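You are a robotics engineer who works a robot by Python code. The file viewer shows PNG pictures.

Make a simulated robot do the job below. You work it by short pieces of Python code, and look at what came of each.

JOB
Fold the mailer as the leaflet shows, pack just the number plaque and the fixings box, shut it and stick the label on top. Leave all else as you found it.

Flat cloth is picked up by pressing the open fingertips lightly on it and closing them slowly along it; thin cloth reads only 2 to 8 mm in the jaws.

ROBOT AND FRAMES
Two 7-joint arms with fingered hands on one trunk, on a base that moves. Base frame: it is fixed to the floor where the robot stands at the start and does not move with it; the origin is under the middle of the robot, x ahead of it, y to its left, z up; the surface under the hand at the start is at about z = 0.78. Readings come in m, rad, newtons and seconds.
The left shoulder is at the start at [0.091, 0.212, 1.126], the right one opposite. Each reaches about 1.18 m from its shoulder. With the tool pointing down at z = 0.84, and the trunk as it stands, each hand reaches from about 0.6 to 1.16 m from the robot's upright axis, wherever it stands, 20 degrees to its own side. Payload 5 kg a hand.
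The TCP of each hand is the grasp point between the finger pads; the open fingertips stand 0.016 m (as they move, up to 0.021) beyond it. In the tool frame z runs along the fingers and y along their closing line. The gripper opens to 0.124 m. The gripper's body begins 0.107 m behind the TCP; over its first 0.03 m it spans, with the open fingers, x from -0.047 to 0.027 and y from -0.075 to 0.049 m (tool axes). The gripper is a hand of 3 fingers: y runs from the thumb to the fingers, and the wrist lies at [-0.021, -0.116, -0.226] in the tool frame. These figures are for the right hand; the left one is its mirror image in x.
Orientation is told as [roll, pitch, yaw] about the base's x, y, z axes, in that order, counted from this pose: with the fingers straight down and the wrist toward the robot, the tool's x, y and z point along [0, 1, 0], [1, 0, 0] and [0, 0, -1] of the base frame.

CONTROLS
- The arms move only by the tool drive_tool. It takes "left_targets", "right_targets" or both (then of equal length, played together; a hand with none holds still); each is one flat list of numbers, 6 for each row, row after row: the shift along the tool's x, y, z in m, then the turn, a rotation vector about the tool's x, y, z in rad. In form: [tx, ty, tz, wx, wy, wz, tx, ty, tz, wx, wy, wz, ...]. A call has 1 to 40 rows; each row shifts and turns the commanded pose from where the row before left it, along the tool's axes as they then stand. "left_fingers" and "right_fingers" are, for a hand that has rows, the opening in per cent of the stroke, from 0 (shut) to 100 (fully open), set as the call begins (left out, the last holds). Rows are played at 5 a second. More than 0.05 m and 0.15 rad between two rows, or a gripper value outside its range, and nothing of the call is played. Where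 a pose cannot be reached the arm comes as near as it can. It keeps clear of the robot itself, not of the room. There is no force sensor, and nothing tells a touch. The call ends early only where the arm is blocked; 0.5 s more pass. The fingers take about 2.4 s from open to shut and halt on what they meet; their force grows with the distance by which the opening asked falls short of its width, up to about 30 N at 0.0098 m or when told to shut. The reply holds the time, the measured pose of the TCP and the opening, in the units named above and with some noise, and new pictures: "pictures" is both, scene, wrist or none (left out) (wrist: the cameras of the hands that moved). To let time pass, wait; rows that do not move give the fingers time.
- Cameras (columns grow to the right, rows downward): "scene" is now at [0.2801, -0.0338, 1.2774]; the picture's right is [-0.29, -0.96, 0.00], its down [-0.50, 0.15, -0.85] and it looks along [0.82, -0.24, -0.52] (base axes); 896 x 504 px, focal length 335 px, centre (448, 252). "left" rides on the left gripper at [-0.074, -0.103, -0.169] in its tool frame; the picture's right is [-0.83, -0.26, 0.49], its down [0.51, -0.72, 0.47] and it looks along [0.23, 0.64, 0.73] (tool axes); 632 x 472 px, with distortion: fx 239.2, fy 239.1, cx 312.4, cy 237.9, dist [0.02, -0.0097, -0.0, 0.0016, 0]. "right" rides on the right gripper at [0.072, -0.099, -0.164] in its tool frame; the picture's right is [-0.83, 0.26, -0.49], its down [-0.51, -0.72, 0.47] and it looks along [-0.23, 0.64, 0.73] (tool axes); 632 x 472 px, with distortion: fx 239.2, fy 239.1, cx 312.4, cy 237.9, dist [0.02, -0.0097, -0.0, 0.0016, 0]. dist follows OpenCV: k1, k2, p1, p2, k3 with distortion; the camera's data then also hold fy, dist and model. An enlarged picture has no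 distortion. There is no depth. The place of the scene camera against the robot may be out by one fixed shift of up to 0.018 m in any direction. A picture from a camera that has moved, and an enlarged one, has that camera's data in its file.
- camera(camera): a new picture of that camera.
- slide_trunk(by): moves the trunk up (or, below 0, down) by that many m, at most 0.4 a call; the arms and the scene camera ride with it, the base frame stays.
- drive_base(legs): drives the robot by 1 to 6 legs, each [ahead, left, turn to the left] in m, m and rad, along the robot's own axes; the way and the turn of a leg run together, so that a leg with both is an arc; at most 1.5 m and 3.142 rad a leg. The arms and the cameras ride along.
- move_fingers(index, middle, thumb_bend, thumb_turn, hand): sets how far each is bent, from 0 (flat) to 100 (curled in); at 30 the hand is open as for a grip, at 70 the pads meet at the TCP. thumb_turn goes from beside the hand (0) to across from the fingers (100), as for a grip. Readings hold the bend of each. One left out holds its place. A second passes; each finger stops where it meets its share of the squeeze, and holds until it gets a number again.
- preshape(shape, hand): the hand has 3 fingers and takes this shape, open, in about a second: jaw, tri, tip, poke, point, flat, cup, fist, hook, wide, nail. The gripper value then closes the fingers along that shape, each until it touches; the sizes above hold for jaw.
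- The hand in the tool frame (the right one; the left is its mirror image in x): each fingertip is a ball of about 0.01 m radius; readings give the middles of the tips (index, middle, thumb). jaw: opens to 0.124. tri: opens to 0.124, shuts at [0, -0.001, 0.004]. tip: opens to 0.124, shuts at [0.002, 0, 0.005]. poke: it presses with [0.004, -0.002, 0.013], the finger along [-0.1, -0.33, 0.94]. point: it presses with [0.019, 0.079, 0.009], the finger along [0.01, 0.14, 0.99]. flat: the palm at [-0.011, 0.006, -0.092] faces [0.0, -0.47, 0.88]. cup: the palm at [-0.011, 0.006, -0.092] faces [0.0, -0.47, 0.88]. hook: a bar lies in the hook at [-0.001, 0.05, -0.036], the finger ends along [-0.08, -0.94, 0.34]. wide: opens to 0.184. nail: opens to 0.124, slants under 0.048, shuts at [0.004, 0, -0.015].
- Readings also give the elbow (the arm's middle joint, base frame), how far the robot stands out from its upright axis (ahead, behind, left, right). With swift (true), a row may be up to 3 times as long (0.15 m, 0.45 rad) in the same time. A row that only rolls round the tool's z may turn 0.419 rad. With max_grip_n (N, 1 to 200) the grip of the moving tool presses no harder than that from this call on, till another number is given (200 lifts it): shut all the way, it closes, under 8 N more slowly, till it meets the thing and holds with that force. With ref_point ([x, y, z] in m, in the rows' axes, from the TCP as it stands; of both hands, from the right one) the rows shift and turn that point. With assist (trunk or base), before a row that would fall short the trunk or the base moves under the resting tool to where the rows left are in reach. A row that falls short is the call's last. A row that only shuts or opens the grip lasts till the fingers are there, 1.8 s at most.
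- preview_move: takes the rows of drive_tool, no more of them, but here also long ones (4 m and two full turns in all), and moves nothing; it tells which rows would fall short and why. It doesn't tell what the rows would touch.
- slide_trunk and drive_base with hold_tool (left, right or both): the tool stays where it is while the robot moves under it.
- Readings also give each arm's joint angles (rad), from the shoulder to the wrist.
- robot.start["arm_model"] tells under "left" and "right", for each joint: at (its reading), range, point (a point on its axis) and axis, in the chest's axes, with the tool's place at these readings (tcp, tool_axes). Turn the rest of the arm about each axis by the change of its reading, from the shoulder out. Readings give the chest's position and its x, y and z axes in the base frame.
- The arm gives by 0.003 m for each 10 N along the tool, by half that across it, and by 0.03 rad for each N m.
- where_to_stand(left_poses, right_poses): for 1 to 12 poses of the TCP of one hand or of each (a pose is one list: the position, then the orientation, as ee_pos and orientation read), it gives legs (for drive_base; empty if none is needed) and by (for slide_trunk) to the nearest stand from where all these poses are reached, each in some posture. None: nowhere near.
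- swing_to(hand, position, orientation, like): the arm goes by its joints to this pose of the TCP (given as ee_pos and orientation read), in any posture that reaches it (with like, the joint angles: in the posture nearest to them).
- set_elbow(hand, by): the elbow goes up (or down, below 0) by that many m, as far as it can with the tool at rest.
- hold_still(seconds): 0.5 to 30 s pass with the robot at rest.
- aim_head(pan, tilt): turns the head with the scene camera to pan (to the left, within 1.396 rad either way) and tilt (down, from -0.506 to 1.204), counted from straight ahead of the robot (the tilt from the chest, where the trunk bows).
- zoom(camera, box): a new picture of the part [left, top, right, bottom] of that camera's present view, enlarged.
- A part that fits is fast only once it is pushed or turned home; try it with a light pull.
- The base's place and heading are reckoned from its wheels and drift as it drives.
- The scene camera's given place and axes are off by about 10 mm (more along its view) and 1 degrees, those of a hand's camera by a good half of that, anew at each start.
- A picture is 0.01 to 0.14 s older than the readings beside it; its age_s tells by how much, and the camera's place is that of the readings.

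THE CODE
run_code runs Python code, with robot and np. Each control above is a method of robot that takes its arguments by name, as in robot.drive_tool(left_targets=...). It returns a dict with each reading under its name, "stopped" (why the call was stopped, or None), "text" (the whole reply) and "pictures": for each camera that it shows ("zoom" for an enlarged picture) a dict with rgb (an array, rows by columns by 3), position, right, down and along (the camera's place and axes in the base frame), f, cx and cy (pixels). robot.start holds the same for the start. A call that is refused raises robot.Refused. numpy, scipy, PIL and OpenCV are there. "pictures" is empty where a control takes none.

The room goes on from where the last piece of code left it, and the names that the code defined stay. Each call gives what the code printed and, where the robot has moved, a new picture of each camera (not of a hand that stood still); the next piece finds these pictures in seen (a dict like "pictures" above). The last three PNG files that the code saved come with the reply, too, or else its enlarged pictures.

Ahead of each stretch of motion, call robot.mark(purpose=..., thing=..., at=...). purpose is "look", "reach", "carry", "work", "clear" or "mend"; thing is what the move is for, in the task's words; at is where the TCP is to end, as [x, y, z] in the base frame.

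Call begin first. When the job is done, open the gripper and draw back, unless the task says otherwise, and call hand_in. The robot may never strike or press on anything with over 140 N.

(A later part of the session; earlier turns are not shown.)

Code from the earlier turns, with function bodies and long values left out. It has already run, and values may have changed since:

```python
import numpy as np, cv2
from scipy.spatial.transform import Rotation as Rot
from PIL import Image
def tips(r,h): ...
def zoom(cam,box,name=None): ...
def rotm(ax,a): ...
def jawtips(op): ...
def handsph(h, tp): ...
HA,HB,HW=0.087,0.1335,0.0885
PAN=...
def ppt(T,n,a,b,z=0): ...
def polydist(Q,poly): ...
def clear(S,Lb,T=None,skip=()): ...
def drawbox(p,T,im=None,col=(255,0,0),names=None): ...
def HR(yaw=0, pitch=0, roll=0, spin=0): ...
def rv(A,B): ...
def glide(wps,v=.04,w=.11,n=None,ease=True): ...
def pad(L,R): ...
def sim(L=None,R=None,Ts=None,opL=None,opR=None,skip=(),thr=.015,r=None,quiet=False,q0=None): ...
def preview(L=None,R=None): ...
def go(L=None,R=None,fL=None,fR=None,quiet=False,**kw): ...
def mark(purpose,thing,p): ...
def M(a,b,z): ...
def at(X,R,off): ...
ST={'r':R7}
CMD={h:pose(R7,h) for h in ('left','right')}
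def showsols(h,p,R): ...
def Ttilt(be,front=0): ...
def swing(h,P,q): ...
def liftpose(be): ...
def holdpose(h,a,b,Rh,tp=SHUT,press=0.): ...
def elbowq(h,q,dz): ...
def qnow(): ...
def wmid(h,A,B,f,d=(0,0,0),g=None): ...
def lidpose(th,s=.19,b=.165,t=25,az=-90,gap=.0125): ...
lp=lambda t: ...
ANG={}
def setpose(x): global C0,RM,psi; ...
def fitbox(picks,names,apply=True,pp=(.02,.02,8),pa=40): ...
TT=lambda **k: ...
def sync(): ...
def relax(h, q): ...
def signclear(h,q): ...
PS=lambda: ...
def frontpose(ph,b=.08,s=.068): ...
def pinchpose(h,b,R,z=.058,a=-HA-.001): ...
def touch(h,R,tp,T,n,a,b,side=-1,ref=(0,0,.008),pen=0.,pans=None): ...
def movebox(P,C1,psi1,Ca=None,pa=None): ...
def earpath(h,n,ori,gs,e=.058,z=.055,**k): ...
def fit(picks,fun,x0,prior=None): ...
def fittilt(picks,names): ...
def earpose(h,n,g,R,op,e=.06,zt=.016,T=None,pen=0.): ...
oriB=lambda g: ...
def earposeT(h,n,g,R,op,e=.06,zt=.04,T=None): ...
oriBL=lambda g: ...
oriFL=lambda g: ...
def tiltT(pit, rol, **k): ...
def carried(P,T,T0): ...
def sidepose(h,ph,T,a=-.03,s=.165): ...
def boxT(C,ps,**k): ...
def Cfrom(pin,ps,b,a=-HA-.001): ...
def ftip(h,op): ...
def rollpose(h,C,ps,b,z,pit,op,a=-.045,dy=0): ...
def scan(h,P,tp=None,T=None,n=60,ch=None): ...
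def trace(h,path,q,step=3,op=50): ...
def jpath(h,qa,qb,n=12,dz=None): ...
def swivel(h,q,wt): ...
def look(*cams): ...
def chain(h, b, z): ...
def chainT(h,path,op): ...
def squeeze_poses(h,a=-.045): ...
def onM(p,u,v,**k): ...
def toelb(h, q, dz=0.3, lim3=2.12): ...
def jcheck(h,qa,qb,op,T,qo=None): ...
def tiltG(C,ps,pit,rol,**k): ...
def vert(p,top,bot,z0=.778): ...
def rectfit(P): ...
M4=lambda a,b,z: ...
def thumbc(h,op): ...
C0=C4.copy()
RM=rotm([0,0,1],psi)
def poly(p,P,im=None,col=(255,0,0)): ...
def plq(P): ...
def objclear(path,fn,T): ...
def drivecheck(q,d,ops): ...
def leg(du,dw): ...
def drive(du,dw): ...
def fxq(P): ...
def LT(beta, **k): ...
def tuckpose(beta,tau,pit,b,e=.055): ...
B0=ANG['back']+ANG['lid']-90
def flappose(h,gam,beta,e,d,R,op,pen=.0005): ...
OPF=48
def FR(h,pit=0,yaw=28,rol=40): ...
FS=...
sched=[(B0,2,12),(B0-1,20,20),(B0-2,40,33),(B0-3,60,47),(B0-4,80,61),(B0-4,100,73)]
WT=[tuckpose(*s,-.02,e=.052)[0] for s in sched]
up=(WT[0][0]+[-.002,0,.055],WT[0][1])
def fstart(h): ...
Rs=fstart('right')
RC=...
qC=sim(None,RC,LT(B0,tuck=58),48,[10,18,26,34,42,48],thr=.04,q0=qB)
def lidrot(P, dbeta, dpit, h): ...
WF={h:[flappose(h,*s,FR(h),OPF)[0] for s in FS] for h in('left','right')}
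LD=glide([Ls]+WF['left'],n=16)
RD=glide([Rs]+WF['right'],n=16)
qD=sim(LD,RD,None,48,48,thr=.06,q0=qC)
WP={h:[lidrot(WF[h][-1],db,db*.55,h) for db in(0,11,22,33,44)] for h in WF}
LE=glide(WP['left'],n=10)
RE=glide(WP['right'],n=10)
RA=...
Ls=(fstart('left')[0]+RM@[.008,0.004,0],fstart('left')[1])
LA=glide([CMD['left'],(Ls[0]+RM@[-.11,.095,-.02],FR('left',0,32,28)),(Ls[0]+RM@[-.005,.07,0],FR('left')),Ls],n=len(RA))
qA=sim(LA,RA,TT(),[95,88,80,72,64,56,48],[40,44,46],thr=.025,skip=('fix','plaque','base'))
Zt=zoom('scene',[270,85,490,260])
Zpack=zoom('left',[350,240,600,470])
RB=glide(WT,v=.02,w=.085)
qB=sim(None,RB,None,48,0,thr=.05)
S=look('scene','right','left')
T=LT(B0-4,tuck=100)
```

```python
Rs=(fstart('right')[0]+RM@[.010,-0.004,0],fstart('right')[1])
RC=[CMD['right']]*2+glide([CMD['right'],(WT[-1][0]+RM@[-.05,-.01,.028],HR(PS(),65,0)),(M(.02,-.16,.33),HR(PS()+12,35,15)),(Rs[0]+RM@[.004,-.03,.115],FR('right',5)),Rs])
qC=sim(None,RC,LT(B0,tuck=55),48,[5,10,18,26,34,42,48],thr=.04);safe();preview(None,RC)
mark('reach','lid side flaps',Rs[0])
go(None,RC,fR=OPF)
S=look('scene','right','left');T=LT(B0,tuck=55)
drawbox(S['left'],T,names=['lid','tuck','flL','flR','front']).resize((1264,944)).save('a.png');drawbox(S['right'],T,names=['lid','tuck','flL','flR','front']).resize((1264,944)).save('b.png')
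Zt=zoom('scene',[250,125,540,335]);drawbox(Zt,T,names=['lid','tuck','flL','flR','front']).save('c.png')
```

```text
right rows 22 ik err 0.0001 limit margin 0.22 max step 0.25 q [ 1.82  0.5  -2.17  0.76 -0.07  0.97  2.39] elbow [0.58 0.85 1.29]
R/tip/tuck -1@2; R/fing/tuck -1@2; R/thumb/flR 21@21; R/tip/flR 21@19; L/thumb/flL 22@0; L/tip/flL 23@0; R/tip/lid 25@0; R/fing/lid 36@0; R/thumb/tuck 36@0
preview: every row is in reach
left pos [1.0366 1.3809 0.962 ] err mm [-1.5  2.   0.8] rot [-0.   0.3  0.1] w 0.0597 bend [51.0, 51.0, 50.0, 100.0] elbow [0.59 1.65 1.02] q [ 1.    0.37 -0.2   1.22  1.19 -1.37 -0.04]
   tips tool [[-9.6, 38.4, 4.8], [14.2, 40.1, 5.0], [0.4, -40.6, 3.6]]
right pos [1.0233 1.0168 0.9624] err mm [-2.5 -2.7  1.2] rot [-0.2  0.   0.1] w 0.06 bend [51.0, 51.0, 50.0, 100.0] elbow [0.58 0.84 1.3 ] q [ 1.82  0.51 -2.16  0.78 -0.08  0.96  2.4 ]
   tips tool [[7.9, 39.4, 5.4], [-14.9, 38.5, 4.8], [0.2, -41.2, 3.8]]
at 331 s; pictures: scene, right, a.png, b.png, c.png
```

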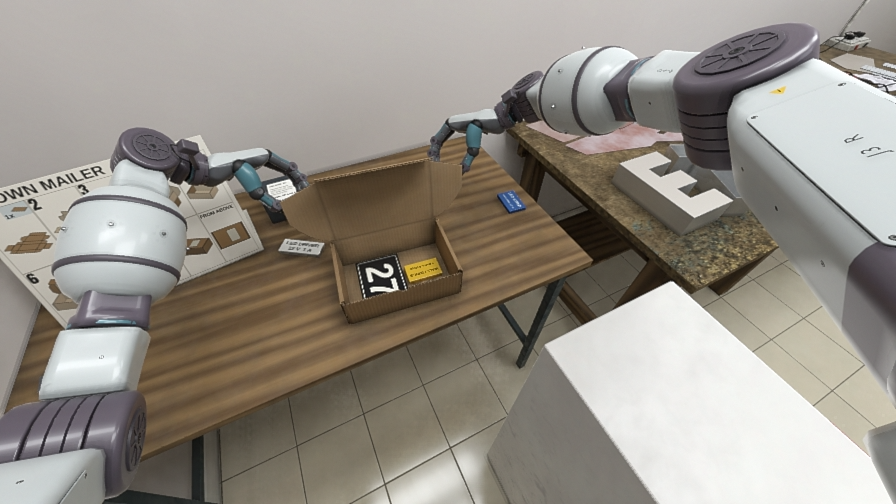

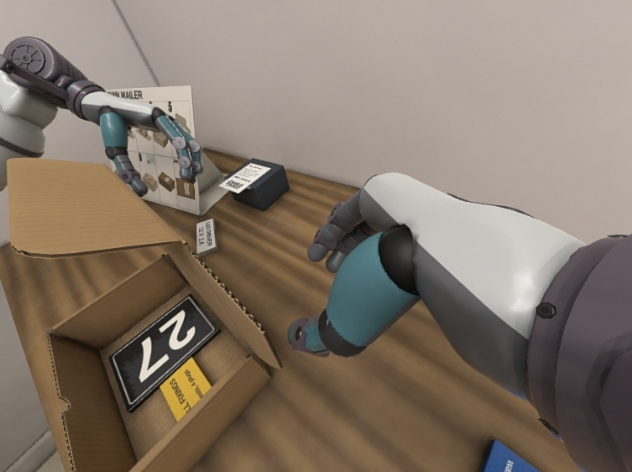

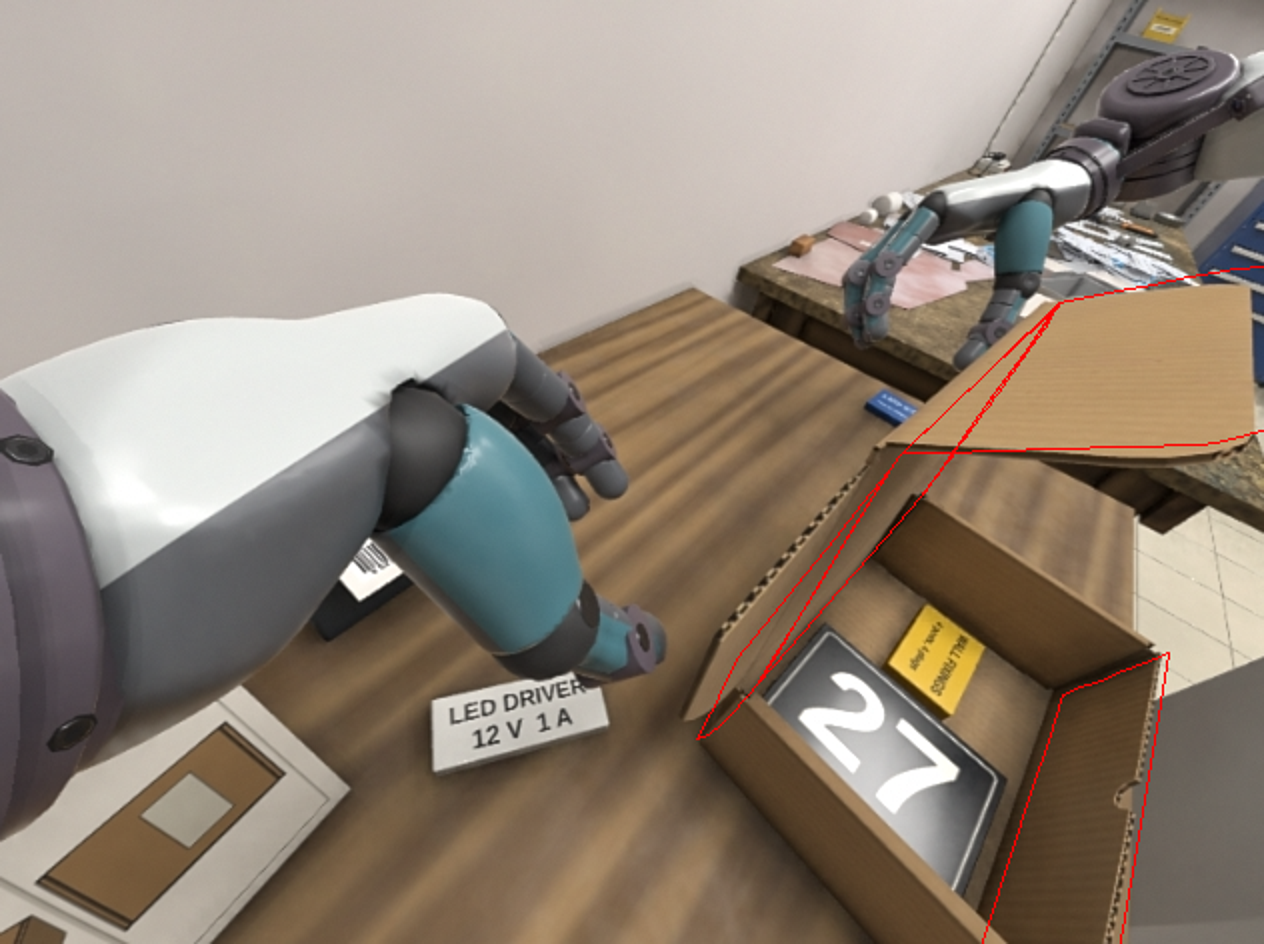

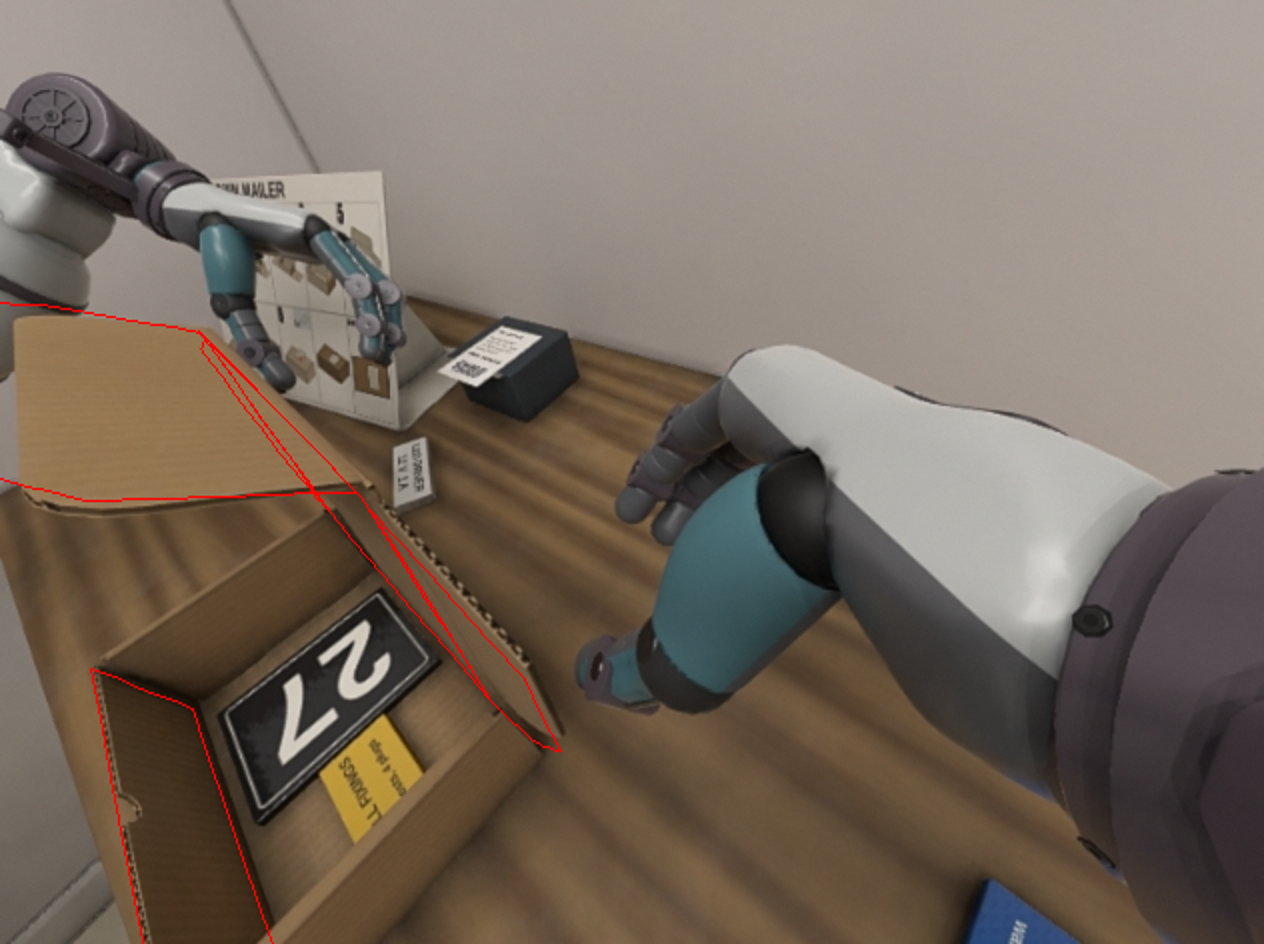

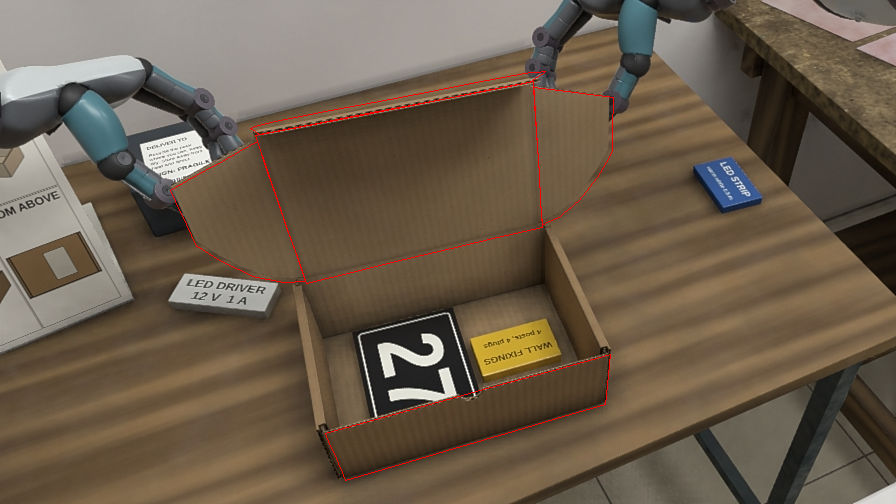

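```python
Lf,Rr=S['left'],S['right'];ANG['tuck']=60
pk=[(Lf,579,327,'front',-HA-HW,-.1305),(Lf,441.5,222,'lid',.345,.1233),(Lf,358,314,'flL',.311,.203),(Lf,352,370,'back',HA+HW,.1305),(Lf,597,231,'tuck',.408,.1195),
(Rr,49,334,'front',-HA-HW,.1305),(Rr,184.5,242,'lid',.345,-.1233),(Rr,264,331,'flR',.311,-.203),(Rr,271,376,'back',HA+HW,-.1305),(Rr,45,258,'tuck',.408,-.1195),
(Zt,323,430,'front',-HA-HW,.1305),(Zt,609,353,'front',-HA-HW,-.1305),(Zt,341,479,'base',-HA,HB),(Zt,608,402,'base',-HA,-HB),(Zt,175,188,'flL',.311,.203),(Zt,613,95,'flR',.311,-.203)]
fitbox(pk,['lid','tuck','flL','flR','back','front'],pp=(.01,.01,3),pa=8)
B0=ANG['back']+ANG['lid']-90;print(B0)
FS=[(0,B0,.067,.090),(12,B0+7,.066,.092),(25,B0+12,.063,.095),(45,B0+14,.060,.098),(70,B0+13,.057,.10),(96,B0+12,.054,.102)]
WF={h:[flappose(h,*s,FR(h),OPF)[0] for s in FS] for h in('left','right')}
LD=glide([CMD['left']]+WF['left'][:4],n=11);RD=glide([CMD['right']]+WF['right'][:4],n=11)
qD=sim(LD,RD,None,48,48,thr=.06);safe();preview(LD,RD)
mark('work','lid side flaps (fold in)',WF['right'][3][0])
go(LD,RD)
S=look('scene','right','left');T=LT(FS[3][1],flL=45,flR=45)
drawbox(S['left'],T,names=['lid','tuck','flL','flR','front']).resize((1264,944)).save('a.png');drawbox(S['right'],T,names=['lid','tuck','flL','flR','front']).resize((1264,944)).save('b.png')
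Zt=zoom('scene',[250,125,540,335]);drawbox(Zt,T,names=['lid','tuck','flL','flR','front']).save('c.png')
```

```text
fit [ 0.0025 -0.0002 -0.3277 -2.8709 58.8742 -3.1628 -4.2865 87.6878 88.1528] res mm [ 4.6  4.5  1.8 36.4  2.4  2.5  4.7  3.6 33.4  2.2  1.1  0.4  0.6  1.   4.5  0.8]
C0 [0.8625 1.2059 0.7798] psi -2.6 {'back': 87.7, 'lid': -2.9, 'front': 88.2, 'flL': -3.2, 'efR': 90, 'ebR': 90, 'flR': -4.3, 'efL': 90, 'ebL': 90, 'outL': 90, 'strL': 90, 'innL': 90, 'outR': 90, 'strR': 90, 'innR': 90, 'tuck': 58.9}
-5.200000000000003
left rows 11 ik err 0.0002 limit margin 0.62 max step 0.04 q [ 0.82  0.4  -0.18  1.54  1.18 -1.39  0.12] elbow [0.53 1.67 0.97]
right rows 11 ik err 0.0001 limit margin 0.39 max step 0.07 q [ 1.92  0.72 -2.17  1.25 -0.19  0.71  2.46] elbow [0.52 0.77 1.33]

preview: every row is in reach
left pos [0.949  1.3623 0.9647] err mm [0.7 2.1 0.3] rot [-0.1  0.3 -0.2] w 0.0597 bend [51.0, 51.0, 50.0, 100.0] elbow [0.53 1.68 0.97] q [ 0.82  0.4  -0.18  1.54  1.18 -1.38  0.12]
   tips tool [[-9.6, 38.4, 4.8], [14.2, 40.1, 5.0], [-0.5, -39.4, 3.1]]
right pos [0.933  1.0425 0.9661] err mm [-0.9 -2.   1.7] rot [ 0.  -0.1 -0. ] w 0.0599 bend [51.0, 51.0, 51.0, 100.0] elbow [0.52 0.77 1.34] q [ 1.94  0.72 -2.21  1.25 -0.15  0.71  2.43]
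   tips tool [[7.9, 39.4, 5.4], [-14.9, 38.5, 4.8], [0.2, -41.2, 3.8]]
at 334 s; pictures: scene, right, left, a.png, b.png, c.png
```

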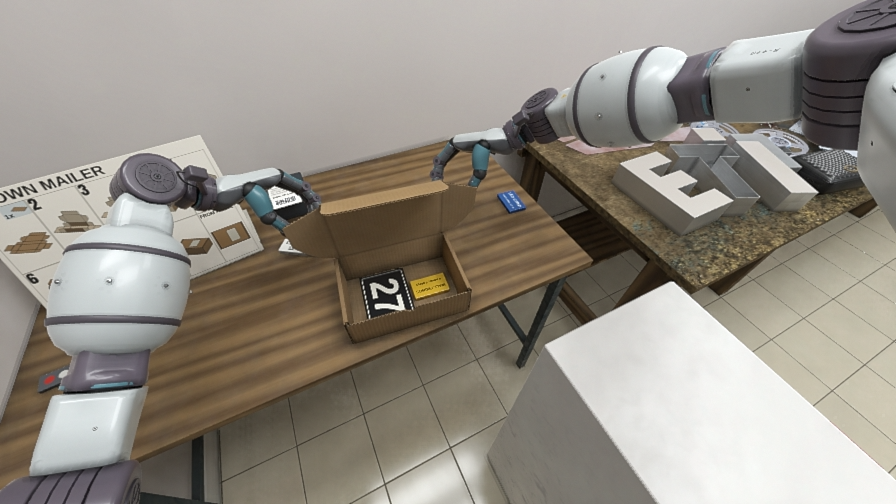

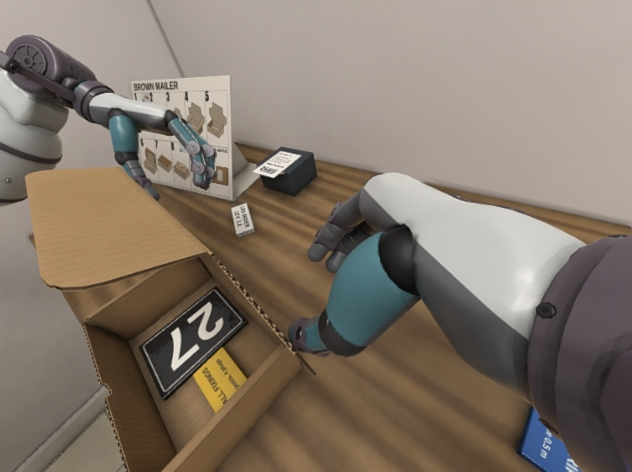

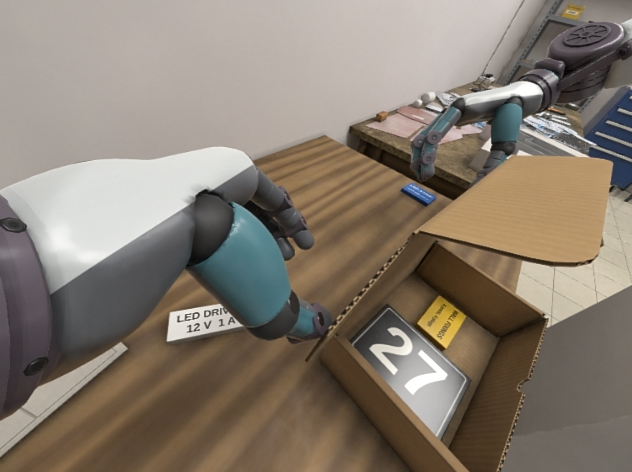

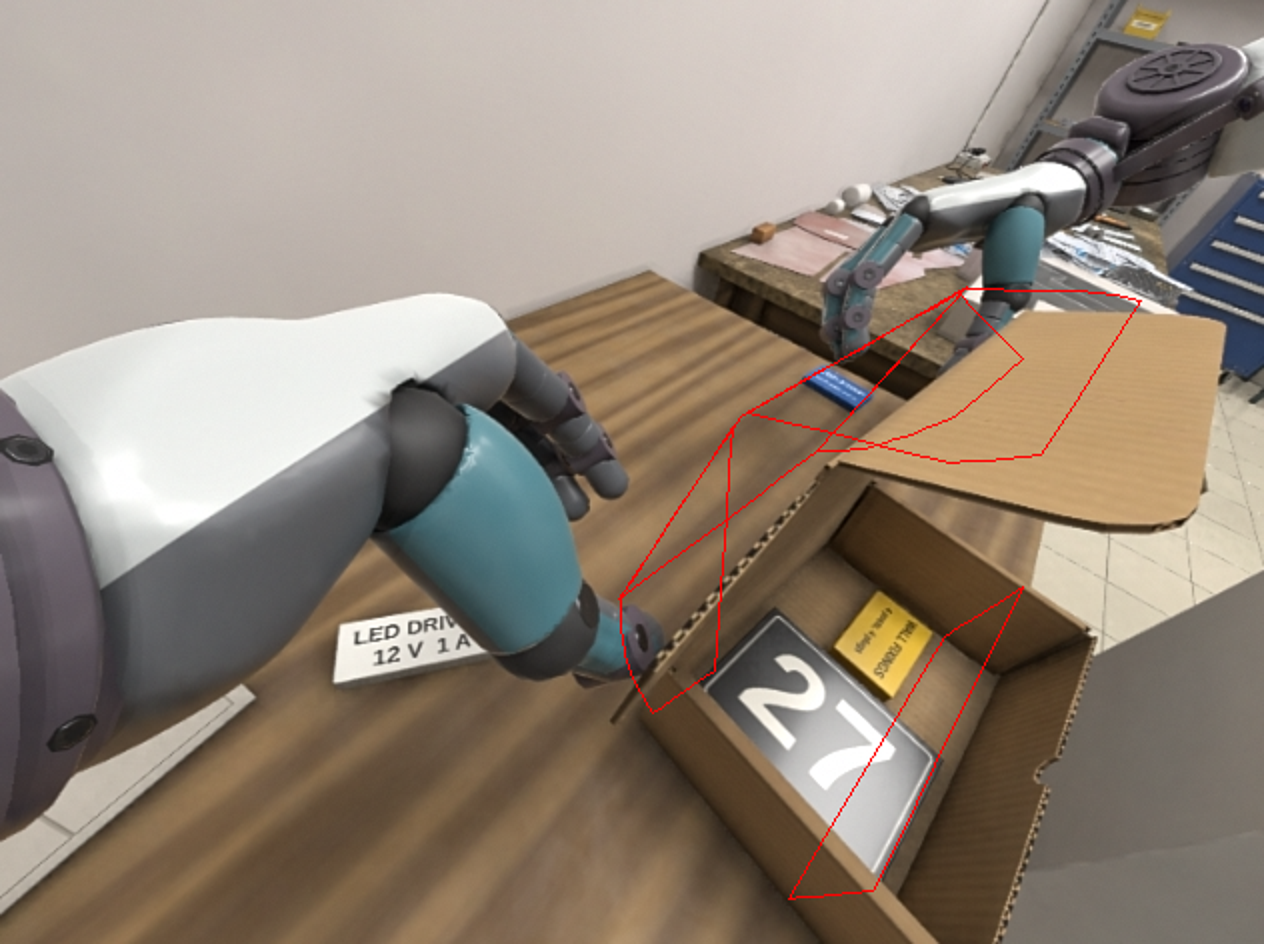

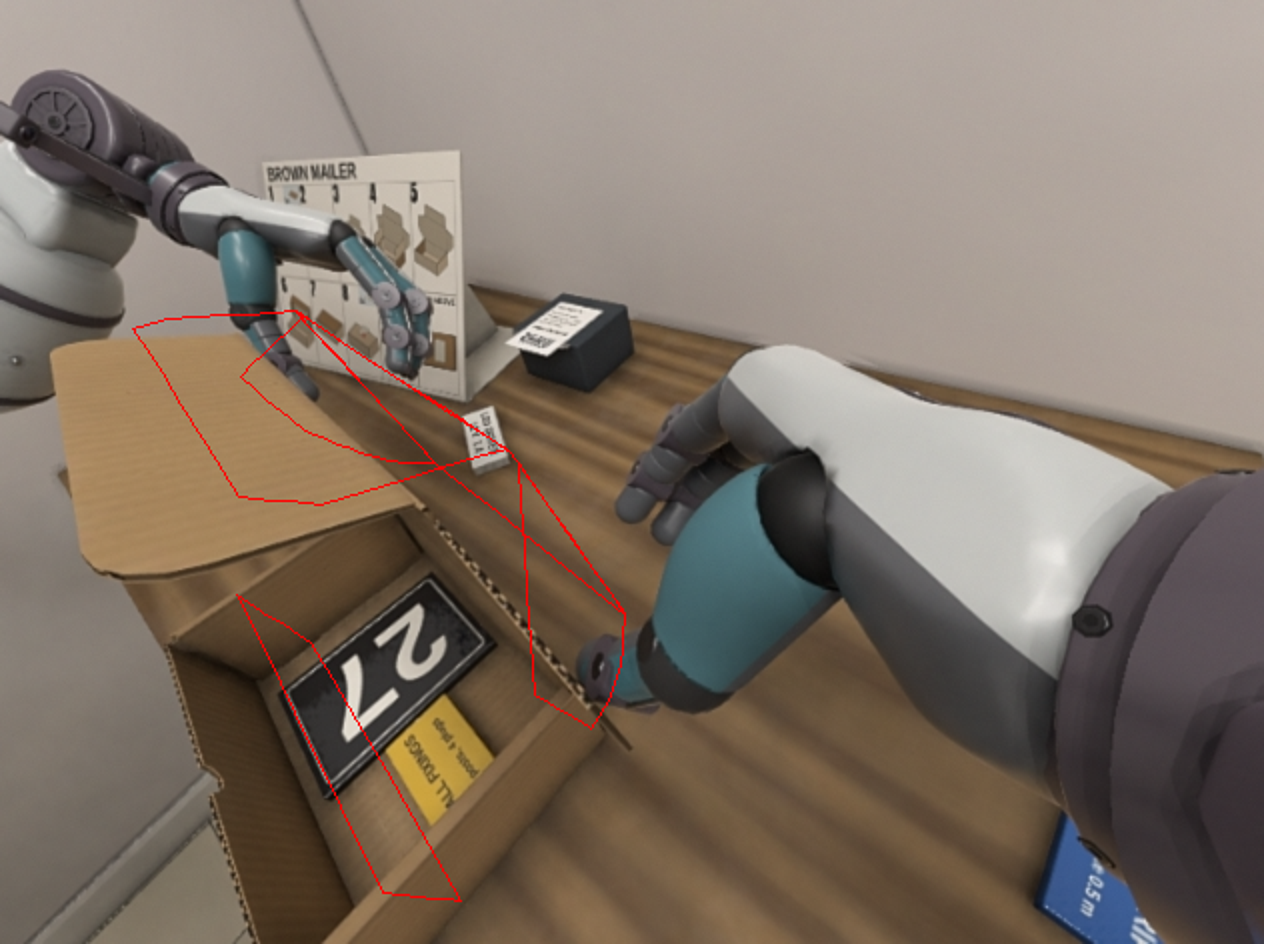

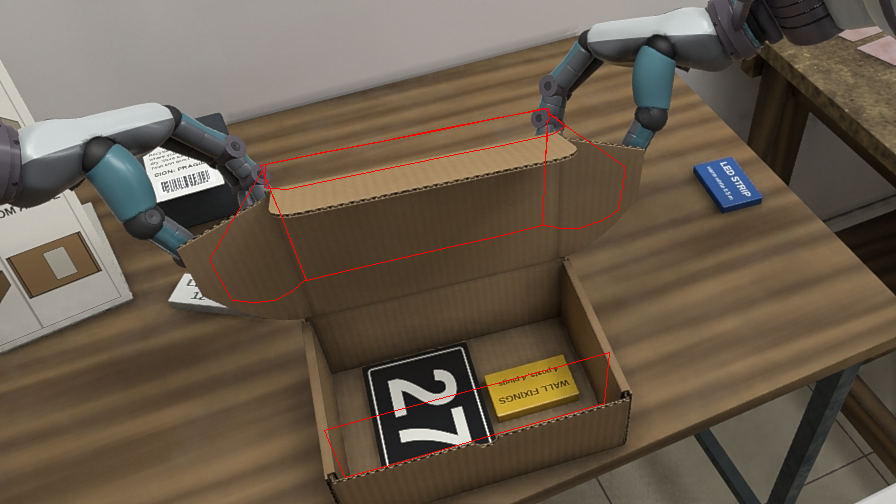

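```python
Lf,Rr=S['left'],S['right']
C0=C0+[-.045,0,0];ANG.update(lid=8,flL=8,flR=8)
pk=[(Lf,545,317,'front',-HA-HW,-.1305),(Lf,418,231,'lid',.345,.1233),(Lf,329.5,331.5,'flL',.311,.203),(Lf,306,360.5,'flL',.249,.203),
(Rr,84,322,'front',-HA-HW,.1305),(Rr,208.5,252,'lid',.345,-.1233),(Rr,294,351,'flR',.311,-.203),(Rr,316,374,'flR',.249,-.203),
(Zt,329,480,'front',-HA-HW,.1305),(Zt,631,399,'front',-HA-HW,-.1305),(Zt,628,441,'base',-HA,-HB),(Zt,179,251,'flL',.311,.203),(Zt,645,148,'flR',.311,-.203),(Zt,302,320,'back',HA+HW,.1305),(Zt,566,259,'back',HA+HW,-.1305)]
fitbox(pk,['lid','flL','flR','back','front'],pp=(.03,.03,5),pa=15)
T=TT();print('beta',ANG['back']+ANG['lid']-90)
for h in('left','right'):
    n='fl'+h[0].upper();X=tips(ST['r'],h)[2];Q=(X-T[n][1])@T[n][0];print(h,'thumb d %.4f e %.4f off %.4f'%(Q[0]-HA-HW,abs(Q[1])-.1233,Q[2]))
Za=zoom('left',[275,275,385,375]);Zb=zoom('right',[245,290,355,390]);drawbox(Za,T,names=['flL']).save('a.png');drawbox(Zb,T,names=['flR']).save('b.png')
```

```text
fit [-0.0031  0.0021 -0.3667  4.0301  4.4399  3.3144 89.8442 86.7564] res mm [4.2 4.  5.5 4.7 1.2 4.3 3.8 2.9 2.6 2.7 3.5 3.8 1.8 3.8 1.3]
C0 [0.8144 1.208  0.7798] psi -3.0 {'back': 89.8, 'lid': 4.0, 'front': 86.8, 'flL': 4.4, 'efR': 90, 'ebR': 90, 'flR': 3.3, 'efL': 90, 'ebL': 90, 'outL': 90, 'strL': 90, 'innL': 90, 'outR': 90, 'strR': 90, 'innR': 90, 'tuck': 58.9}
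beta 3.799999999999997
left thumb d 0.0940 e 0.0529 off -0.0134
right thumb d 0.0947 e 0.0526 off -0.0116
at 334 s; pictures: a.png, b.png
```

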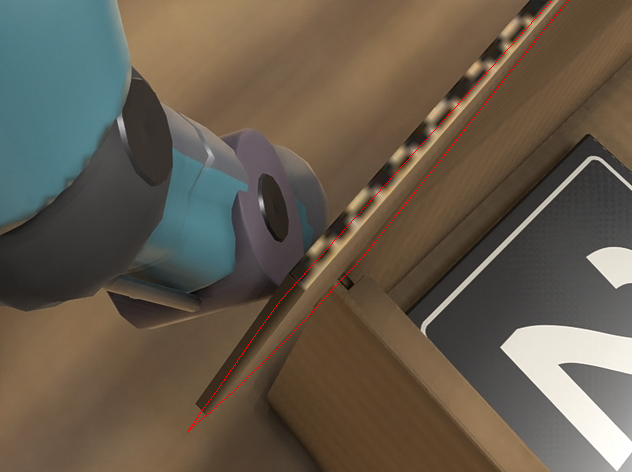

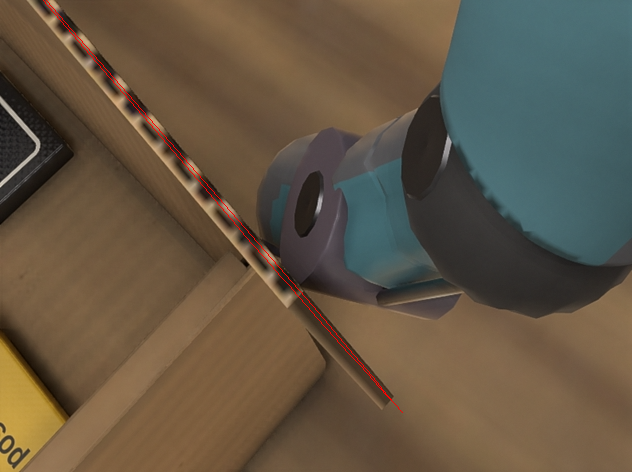

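```python
ANG.update(back=88.5,lid=-3.5,flL=-3,flR=-3);B0=-5
def flpinch(h,gam,beta,lag,C=None,ps=None,e=.058,d=.113,tilt=50):
    sg=1 if h=='left' else -1;n='fl'+h[0].upper();C=C0 if C is None else C;ps=PS() if ps is None else ps
    T=boxT(C,ps,lid=beta+90-ANG['back'],flL=gam,flR=gam);Tr=boxT(C,0,lid=90-ANG['back'],flL=0,flR=0)
    R=T[n][0]@Tr[n][0].T@HR(0,0,-sg*(90-tilt))@rotm([1,0,0],np.radians(lag))
    return at(ppt(T,n,HA+HW+d,sg*(.1233+e),-.00075),R,[0,0,.005]),T
HH=('left','right');G0={h:flpinch(h,-3,B0,-8)[0] for h in HH};PA={}
for h in HH:
    sg=1 if h=='left' else -1;c=CMD[h];g=G0[h]
    Rm1=c[1]@Rot.from_rotvec(rv(c[1],g[1])*.35).as_matrix();Rm2=c[1]@Rot.from_rotvec(rv(c[1],g[1])*.8).as_matrix()
    w1=at(M(.122,sg*.222,.20),Rm1,thumbc(h,40));w2=at(M(.085,sg*.232,.228),Rm2,thumbc(h,32))
    PA[h]=glide([c,w1,w2,g],n=12)
qA=sim(PA['left'],PA['right'],TT(),[48,42,36,32],[48,42,36,32],thr=.025)
GS=[(-3,B0,-8),(8,B0+5,-10),(25,B0+7,-6),(50,B0+7,5),(75,B0+7,16),(96,B0+7,25)]
PB={h:glide([flpinch(h,*s)[0] for s in GS],n=18) for h in HH}
qB=sim(PB['left'],PB['right'],None,0,0,thr=.07,q0=qA)
sim(PB['left'][-1:],PB['right'][-1:],flpinch('left',*GS[-1])[1],0,0,thr=.04,q0=qB)
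C5=np.r_[.885,1.212,C0[2]]
GT=[(B0+7,0),(15,.15),(28,.6),(41,1)]
PC={h:glide([flpinch(h,96,b,25,C=C0+(C5-C0)*f)[0] for b,f in GT],n=12) for h in HH}
qC=sim(PC['left'],PC['right'],None,0,0,thr=.08,q0=qB)
sim(PC['left'][-1:],PC['right'][-1:],flpinch('left',96,41,25,C=C5)[1],0,0,thr=.04,q0=qC);
```

```text
left rows 12 ik err 0.0001 limit margin 0.60 max step 0.08 q [ 0.6   0.4  -0.09  1.91  0.75 -1.26  0.67] elbow [0.45 1.69 0.92]
right rows 12 ik err 0.0001 limit margin 0.15 max step 0.10 q [ 2.14  0.88 -2.42  1.69 -0.04  0.06  2.64] elbow [0.45 0.72 1.4 ]
R/thumb/flR -10@0; L/thumb/flL -10@1; L/tip/flL -7@1; R/tip/flR -6@1; L/fing/flL 19@10; R/fing/flR 19@11
left rows 18 ik err 0.0001 limit margin 0.26 max step 0.13 q [ 0.46 -0.1  -0.32  2.16 -0.58 -1.75  1.9 ] elbow [0.36 1.46 0.87]
right rows 18 ik err 0.0001 limit margin 0.15 max step 0.19 q [ 0.96  0.73 -0.94  2.16  0.24 -1.7   2.64] elbow [0.39 0.78 1.05]
R/elbow/sign 41@17; R/upper/sign 56@17; LR/wrist/wrist 58@17; R/fore/sign 61@17
left rows 1 ik err 0.0000 limit margin 0.26 max step 0.00 q [ 0.46 -0.1  -0.32  2.16 -0.58 -1.75  1.9 ] elbow [0.36 1.46 0.87]
right rows 1 ik err 0.0001 limit margin 0.31 max step 0.00 q [ 0.96  0.73 -0.94  2.16  0.24 -1.7   2.64] elbow [0.39 0.78 1.05]
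R/thumb/flR -6@0; L/thumb/flL -6@0; L/tip/flL -3@0; R/tip/flR -2@0; L/fing/flL 4@0; R/fing/flR 5@0; L/thumb/tuck 35@0; R/thumb/tuck 35@0; L/tip/lid 38@0; R/tip/lid 38@0
left rows 12 ik err 0.0001 limit margin 0.28 max step 0.16 q [ 0.16 -0.01 -0.35  1.96 -1.11 -0.83  2.63] elbow [0.22 1.52 0.86]
right rows 12 ik err 0.0001 limit margin 0.31 max step 0.14 q [ 0.23  0.25 -0.39  1.97 -0.82 -0.76  2.62] elbow [0.18 1.01 0.87]
R/elbow/sign -132@9; R/upper/sign -117@9; R/fore/sign -112@9; R/wrist/sign 53@11; LR/wrist/wrist 58@1
left rows 1 ik err 0.0001 limit margin 0.37 max step 0.00 q [ 0.16 -0.01 -0.35  1.96 -1.11 -0.83  2.63] elbow [0.22 1.52 0.86]
right rows 1 ik err 0.0001 limit margin 0.39 max step 0.00 q [ 0.23  0.25 -0.39  1.97 -0.82 -0.76  2.62] elbow [0.18 1.01 0.87]
R/elbow/sign -89@0; R/upper/sign -74@0; R/fore/sign -69@0; R/thumb/flR -6@0; L/thumb/flL -6@0; L/tip/flL -3@0; R/tip/flR -3@0; L/fing/flL 4@0; R/fing/flR 5@0; L/fing/strL 17@0; R/fing/strR 17@0; L/tip/strL 18@0; R/tip/strR 18@0; L/fing/outL 18@0; R/fing/outR 18@0; L/tip/innL 19@0; R/tip/innR 19@0; L/fing/innL 19@0; R/fing/innR 19@0; L/tip/outL 20@0; R/tip/outR 20@0; L/fing/efL 21@0; R/fing/efR 21@0; L/tip/efL 23@0; R/tip/efR 23@0; R/thumb/tuck 35@0; L/thumb/tuck 35@0; R/tip/lid 38@0; L/tip/lid 38@0; L/thumb/strL 39@0; R/thumb/strR 39@0; L/fing/front 39@0; R/fing/front 39@0; L/thumb/innL 39@0; R/thumb/innR 39@0; L/thumb/front 40@0; R/thumb/front 40@0
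at 334 s; pictures: none, as the robot has not moved
```

```python
def padpose(h,gam,beta,R,op,e=.056,d=.113,pen=.0005):
    n='fl'+h[0].upper();sg=1 if h=='left' else -1;T=LT(beta,flL=gam,flR=gam)
    S_,Lb=handsph(h,jawtips(op));m=np.array([l in('tip','fing') for l in Lb])&(S_[:,1]>0)
    Q=S_[m,:3]@R.T;N=-T[n][0][:,2];X=ppt(T,n,HA+HW+d,sg*(.1233+e))-R@ftip(h,op)
    for g_ in np.arange(.05,0,-.0005):
        dd=polydist((Q+X+N*g_-T[n][1])@T[n][0],PAN[n][3])-S_[m,3]
        if dd.min()<=-pen: break
    ST['fc']=(round(g_,4),int(dd.argmin()));return (X+N*g_,R),T
for tilt in (50,62):
    print('=== tilt',tilt);h='right'
    g=flpinch(h,-3,B0,-8,tilt=tilt)[0];c=CMD[h]
    Rm1=c[1]@Rot.from_rotvec(rv(c[1],g[1])*.35).as_matrix();Rm2=c[1]@Rot.from_rotvec(rv(c[1],g[1])*.8).as_matrix()
    A_=glide([c,at(M(.122,-.222,.20),Rm1,thumbc(h,40)),at(M(.085,-.232,.228),Rm2,thumbc(h,32)),g],n=12)
    GS1=[(-3,B0,-8),(8,B0+5,-8),(25,B0+7,2),(45,B0+7,14),(62,B0+7,24)]
    B_=glide([flpinch(h,*s,tilt=tilt)[0] for s in GS1],n=12);Re=B_[-1][1]
    W_=[padpose(h,gm,bt,Re,30) for gm,bt in((75,2),(96,2),(96,15),(96,28),(96,41))]
    trace(h,A_+B_+glide([B_[-1]]+[w[0] for w in W_]),qnow()[h],3,20)
    for P,T in W_:
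        S_,Lb=handsph(h,jawtips(30));S_[:,:3]=P[0]+S_[:,:3]@P[1].T;c=clear(S_,Lb,T);print([(round(v*1000),str(k[0]),k[1]) for k,v in sorted(c.items(),key=lambda x:x[1])[:6]])
```

```text
=== tilt 50
0 [ 1.92  0.72 -2.18  1.25 -0.18  0.71  2.46] elb [0.52 0.77 1.34] e 0.000 clr 0.265 fore sign
3 [ 1.94  0.77 -2.18  1.23 -0.18  0.65  2.54] elb [0.5  0.75 1.34] e 0.000 clr 0.267 fore sign
6 [ 2.07  0.9  -2.27  1.46 -0.24  0.42  2.69] elb [0.45 0.71 1.38] e 0.000 clr 0.263 fore sign
9 [ 2.17  0.9  -2.42  1.65 -0.09  0.16  2.67] elb [0.44 0.71 1.4 ] e 0.000 clr 0.252 fore sign
12 [ 2.14  0.89 -2.41  1.71 -0.02  0.03  2.61] elb [0.44 0.71 1.4 ] e 0.000 clr 0.238 wrist sign
15 [ 1.98  1.04 -2.18  1.91  0.27 -0.34  2.28] elb [0.39 0.68 1.35] e 0.000 clr 0.188 wrist sign
18 [ 1.98  1.05 -2.15  2.02  0.42 -0.58  2.39] elb [0.39 0.68 1.35] e 0.000 clr 0.184 wrist sign
21 [ 1.95  1.03 -2.11  2.08  0.53 -0.75  2.58] elb [0.4  0.68 1.34] e 0.000 clr 0.187 wrist sign
24 [ 1.9   1.04 -2.02  2.11  0.56 -0.83  2.61] elb [0.39 0.68 1.33] e 0.000 clr 0.189 wrist sign
27 [ 1.58  1.08 -1.76  2.24  0.43 -0.98  2.61] elb [0.37 0.68 1.26] e 0.000 clr 0.142 wrist sign
29 [ 1.48  1.09 -1.72  2.24  0.35 -0.98  2.62] elb [0.35 0.68 1.23] e 0.000 clr 0.111 wrist sign
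[(-1, 'tip', 'flR'), (7, 'fing', 'flR'), (20, 'thumb', 'flR'), (38, 'tip', 'lid'), (44, 'fing', 'lid'), (49, 'thumb', 'tuck')]
[(-1, 'tip', 'flR'), (8, 'fing', 'flR'), (14, 'thumb', 'flR'), (39, 'tip', 'lid'), (42, 'fing', 'lid'), (48, 'thumb', 'tuck')]
[(-1, 'tip', 'flR'), (7, 'fing', 'flR'), (14, 'thumb', 'flR'), (29, 'thumb', 'tuck'), (38, 'tip', 'lid'), (39, 'fing', 'lid')]
[(-1, 'tip', 'flR'), (7, 'fing', 'flR'), (10, 'thumb', 'tuck'), (16, 'thumb', 'flR'), (36, 'fing', 'lid'), (37, 'tip', 'lid')]
[(-6, 'thumb', 'tuck'), (-1, 'tip', 'flR'), (7, 'fing', 'flR'), (17, 'thumb', 'flR'), (27, 'tip', 'strR'), (28, 'tip', 'outR')]
=== tilt 62
0 [ 1.91  0.73 -2.16  1.25 -0.21  0.71  2.47] elb [0.52 0.76 1.33] e 0.000 clr 0.264 fore sign
3 [ 1.96  0.78 -2.18  1.26 -0.29  0.61  2.6 ] elb [0.5  0.75 1.35] e 0.000 clr 0.275 fore sign
6 [ 2.18  0.84 -2.41  1.51 -0.32  0.34  2.75] elb [0.46 0.73 1.42] e 0.000 clr 0.291 fore sign
9 [ 2.28  0.81 -2.57  1.68 -0.14  0.06  2.68] elb [0.46 0.73 1.45] e 0.011 clr 0.274 wrist sign
12 [ 2.03  0.95 -2.17  1.77  1.14 -0.32  1.25] elb [0.43 0.7  1.37] e 0.000 clr 0.244 fore sign
15 [ 1.82  1.05 -1.9   1.95  0.62 -0.63  1.78] elb [0.39 0.68 1.31] e 0.000 clr 0.205 fore sign
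18 [ 1.81  1.03 -1.85  2.01  0.72 -0.87  2.  ] elb [0.4  0.68 1.31] e 0.000 clr 0.215 fore sign
21 [ 1.79  1.01 -1.81  2.03  0.84 -1.01  2.23] elb [0.41 0.69 1.31] e 0.000 clr 0.221 fore sign
24 [ 1.79  1.   -1.79  2.06  0.87 -1.05  2.32] elb [0.41 0.69 1.31] e 0.000 clr 0.225 fore sign
27 [ 1.73  1.   -1.82  2.19  0.73 -1.11  2.47] elb [0.41 0.69 1.29] e 0.000 clr 0.190 palm sign
29 [ 1.68  1.01 -1.84  2.2   0.66 -1.1   2.51] elb [0.4  0.69 1.27] e 0.000 clr 0.159 palm sign
[(-1, 'tip', 'flR'), (6, 'fing', 'flR'), (22, 'thumb', 'flR'), (32, 'thumb', 'tuck'), (37, 'tip', 'lid'), (40, 'fing', 'lid')]
[(-1, 'tip', 'flR'), (7, 'fing', 'flR'), (13, 'thumb', 'flR'), (29, 'thumb', 'tuck'), (38, 'tip', 'lid'), (39, 'fing', 'lid')]
[(-1, 'tip', 'flR'), (6, 'fing', 'flR'), (10, 'thumb', 'tuck'), (15, 'thumb', 'flR'), (36, 'fing', 'lid'), (37, 'tip', 'lid')]
[(-7, 'thumb', 'tuck'), (-1, 'tip', 'flR'), (6, 'fing', 'flR'), (16, 'thumb', 'flR'), (34, 'fing', 'lid'), (37, 'tip', 'lid')]
[(-13, 'thumb', 'tuck'), (-1, 'tip', 'flR'), (6, 'fing', 'flR'), (16, 'thumb', 'flR'), (30, 'tip', 'strR'), (30, 'tip', 'outR')]
at 334 s; pictures: none, as the robot has not moved
```

```python
qA=sim(PA['left'],PA['right'],TT(),[48,42,36,32],[48,42,36,32],thr=.025);safe();preview(PA['left'],PA['right'])
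mark('mend','lid side flaps (grip their edges, the box slid)',G0['right'][0])
go(PA['left'],PA['right'],fL=32,fR=32)
S=look('scene','right','left');T=TT()
drawbox(S['left'],T,names=['lid','tuck','flL','flR','front']).resize((1264,944)).save('a.png');drawbox(S['right'],T,names=['lid','tuck','flL','flR','front']).resize((1264,944)).save('b.png')
Zt=zoom('scene',[250,140,540,350]);drawbox(Zt,T,names=['lid','tuck','flL','flR','front']).save('c.png')
```

```text
left rows 12 ik err 0.0001 limit margin 0.60 max step 0.08 q [ 0.6   0.4  -0.09  1.91  0.75 -1.26  0.67] elbow [0.45 1.69 0.92]
right rows 12 ik err 0.0001 limit margin 0.15 max step 0.10 q [ 2.14  0.88 -2.42  1.69 -0.04  0.06  2.64] elbow [0.45 0.72 1.4 ]
R/thumb/flR -10@0; L/thumb/flL -10@1; L/tip/flL -7@1; R/tip/flR -6@1; L/fing/flL 19@10; R/fing/flR 19@11
preview: every row is in reach
left pos [0.9241 1.3884 0.9859] err mm [-2.5  1.6  1.6] rot [ 0.1 -0.2 -0.1] w 0.0378 bend [57.0, 57.0, 58.0, 100.0] elbow [0.45 1.69 0.93] q [ 0.6   0.4  -0.09  1.92  0.75 -1.26  0.67]
   tips tool [[-9.3, 28.9, 5.5], [14.2, 28.7, 4.9], [-0.3, -30.5, 4.2]]
right pos [0.9075 1.0175 0.9872] err mm [ 0.2 -1.   2.9] rot [0.3 0.3 0. ] w 0.0399 bend [57.0, 58.0, 58.0, 100.0] elbow [0.44 0.71 1.4 ] q [ 2.14  0.88 -2.41  1.69 -0.12  0.07  2.72]
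   tips tool [[8.0, 30.3, 3.8], [-15.8, 29.4, 5.1], [0.3, -31.5, 4.4]]
at 337 s; pictures: scene, right, left, a.png, b.png, c.png
```

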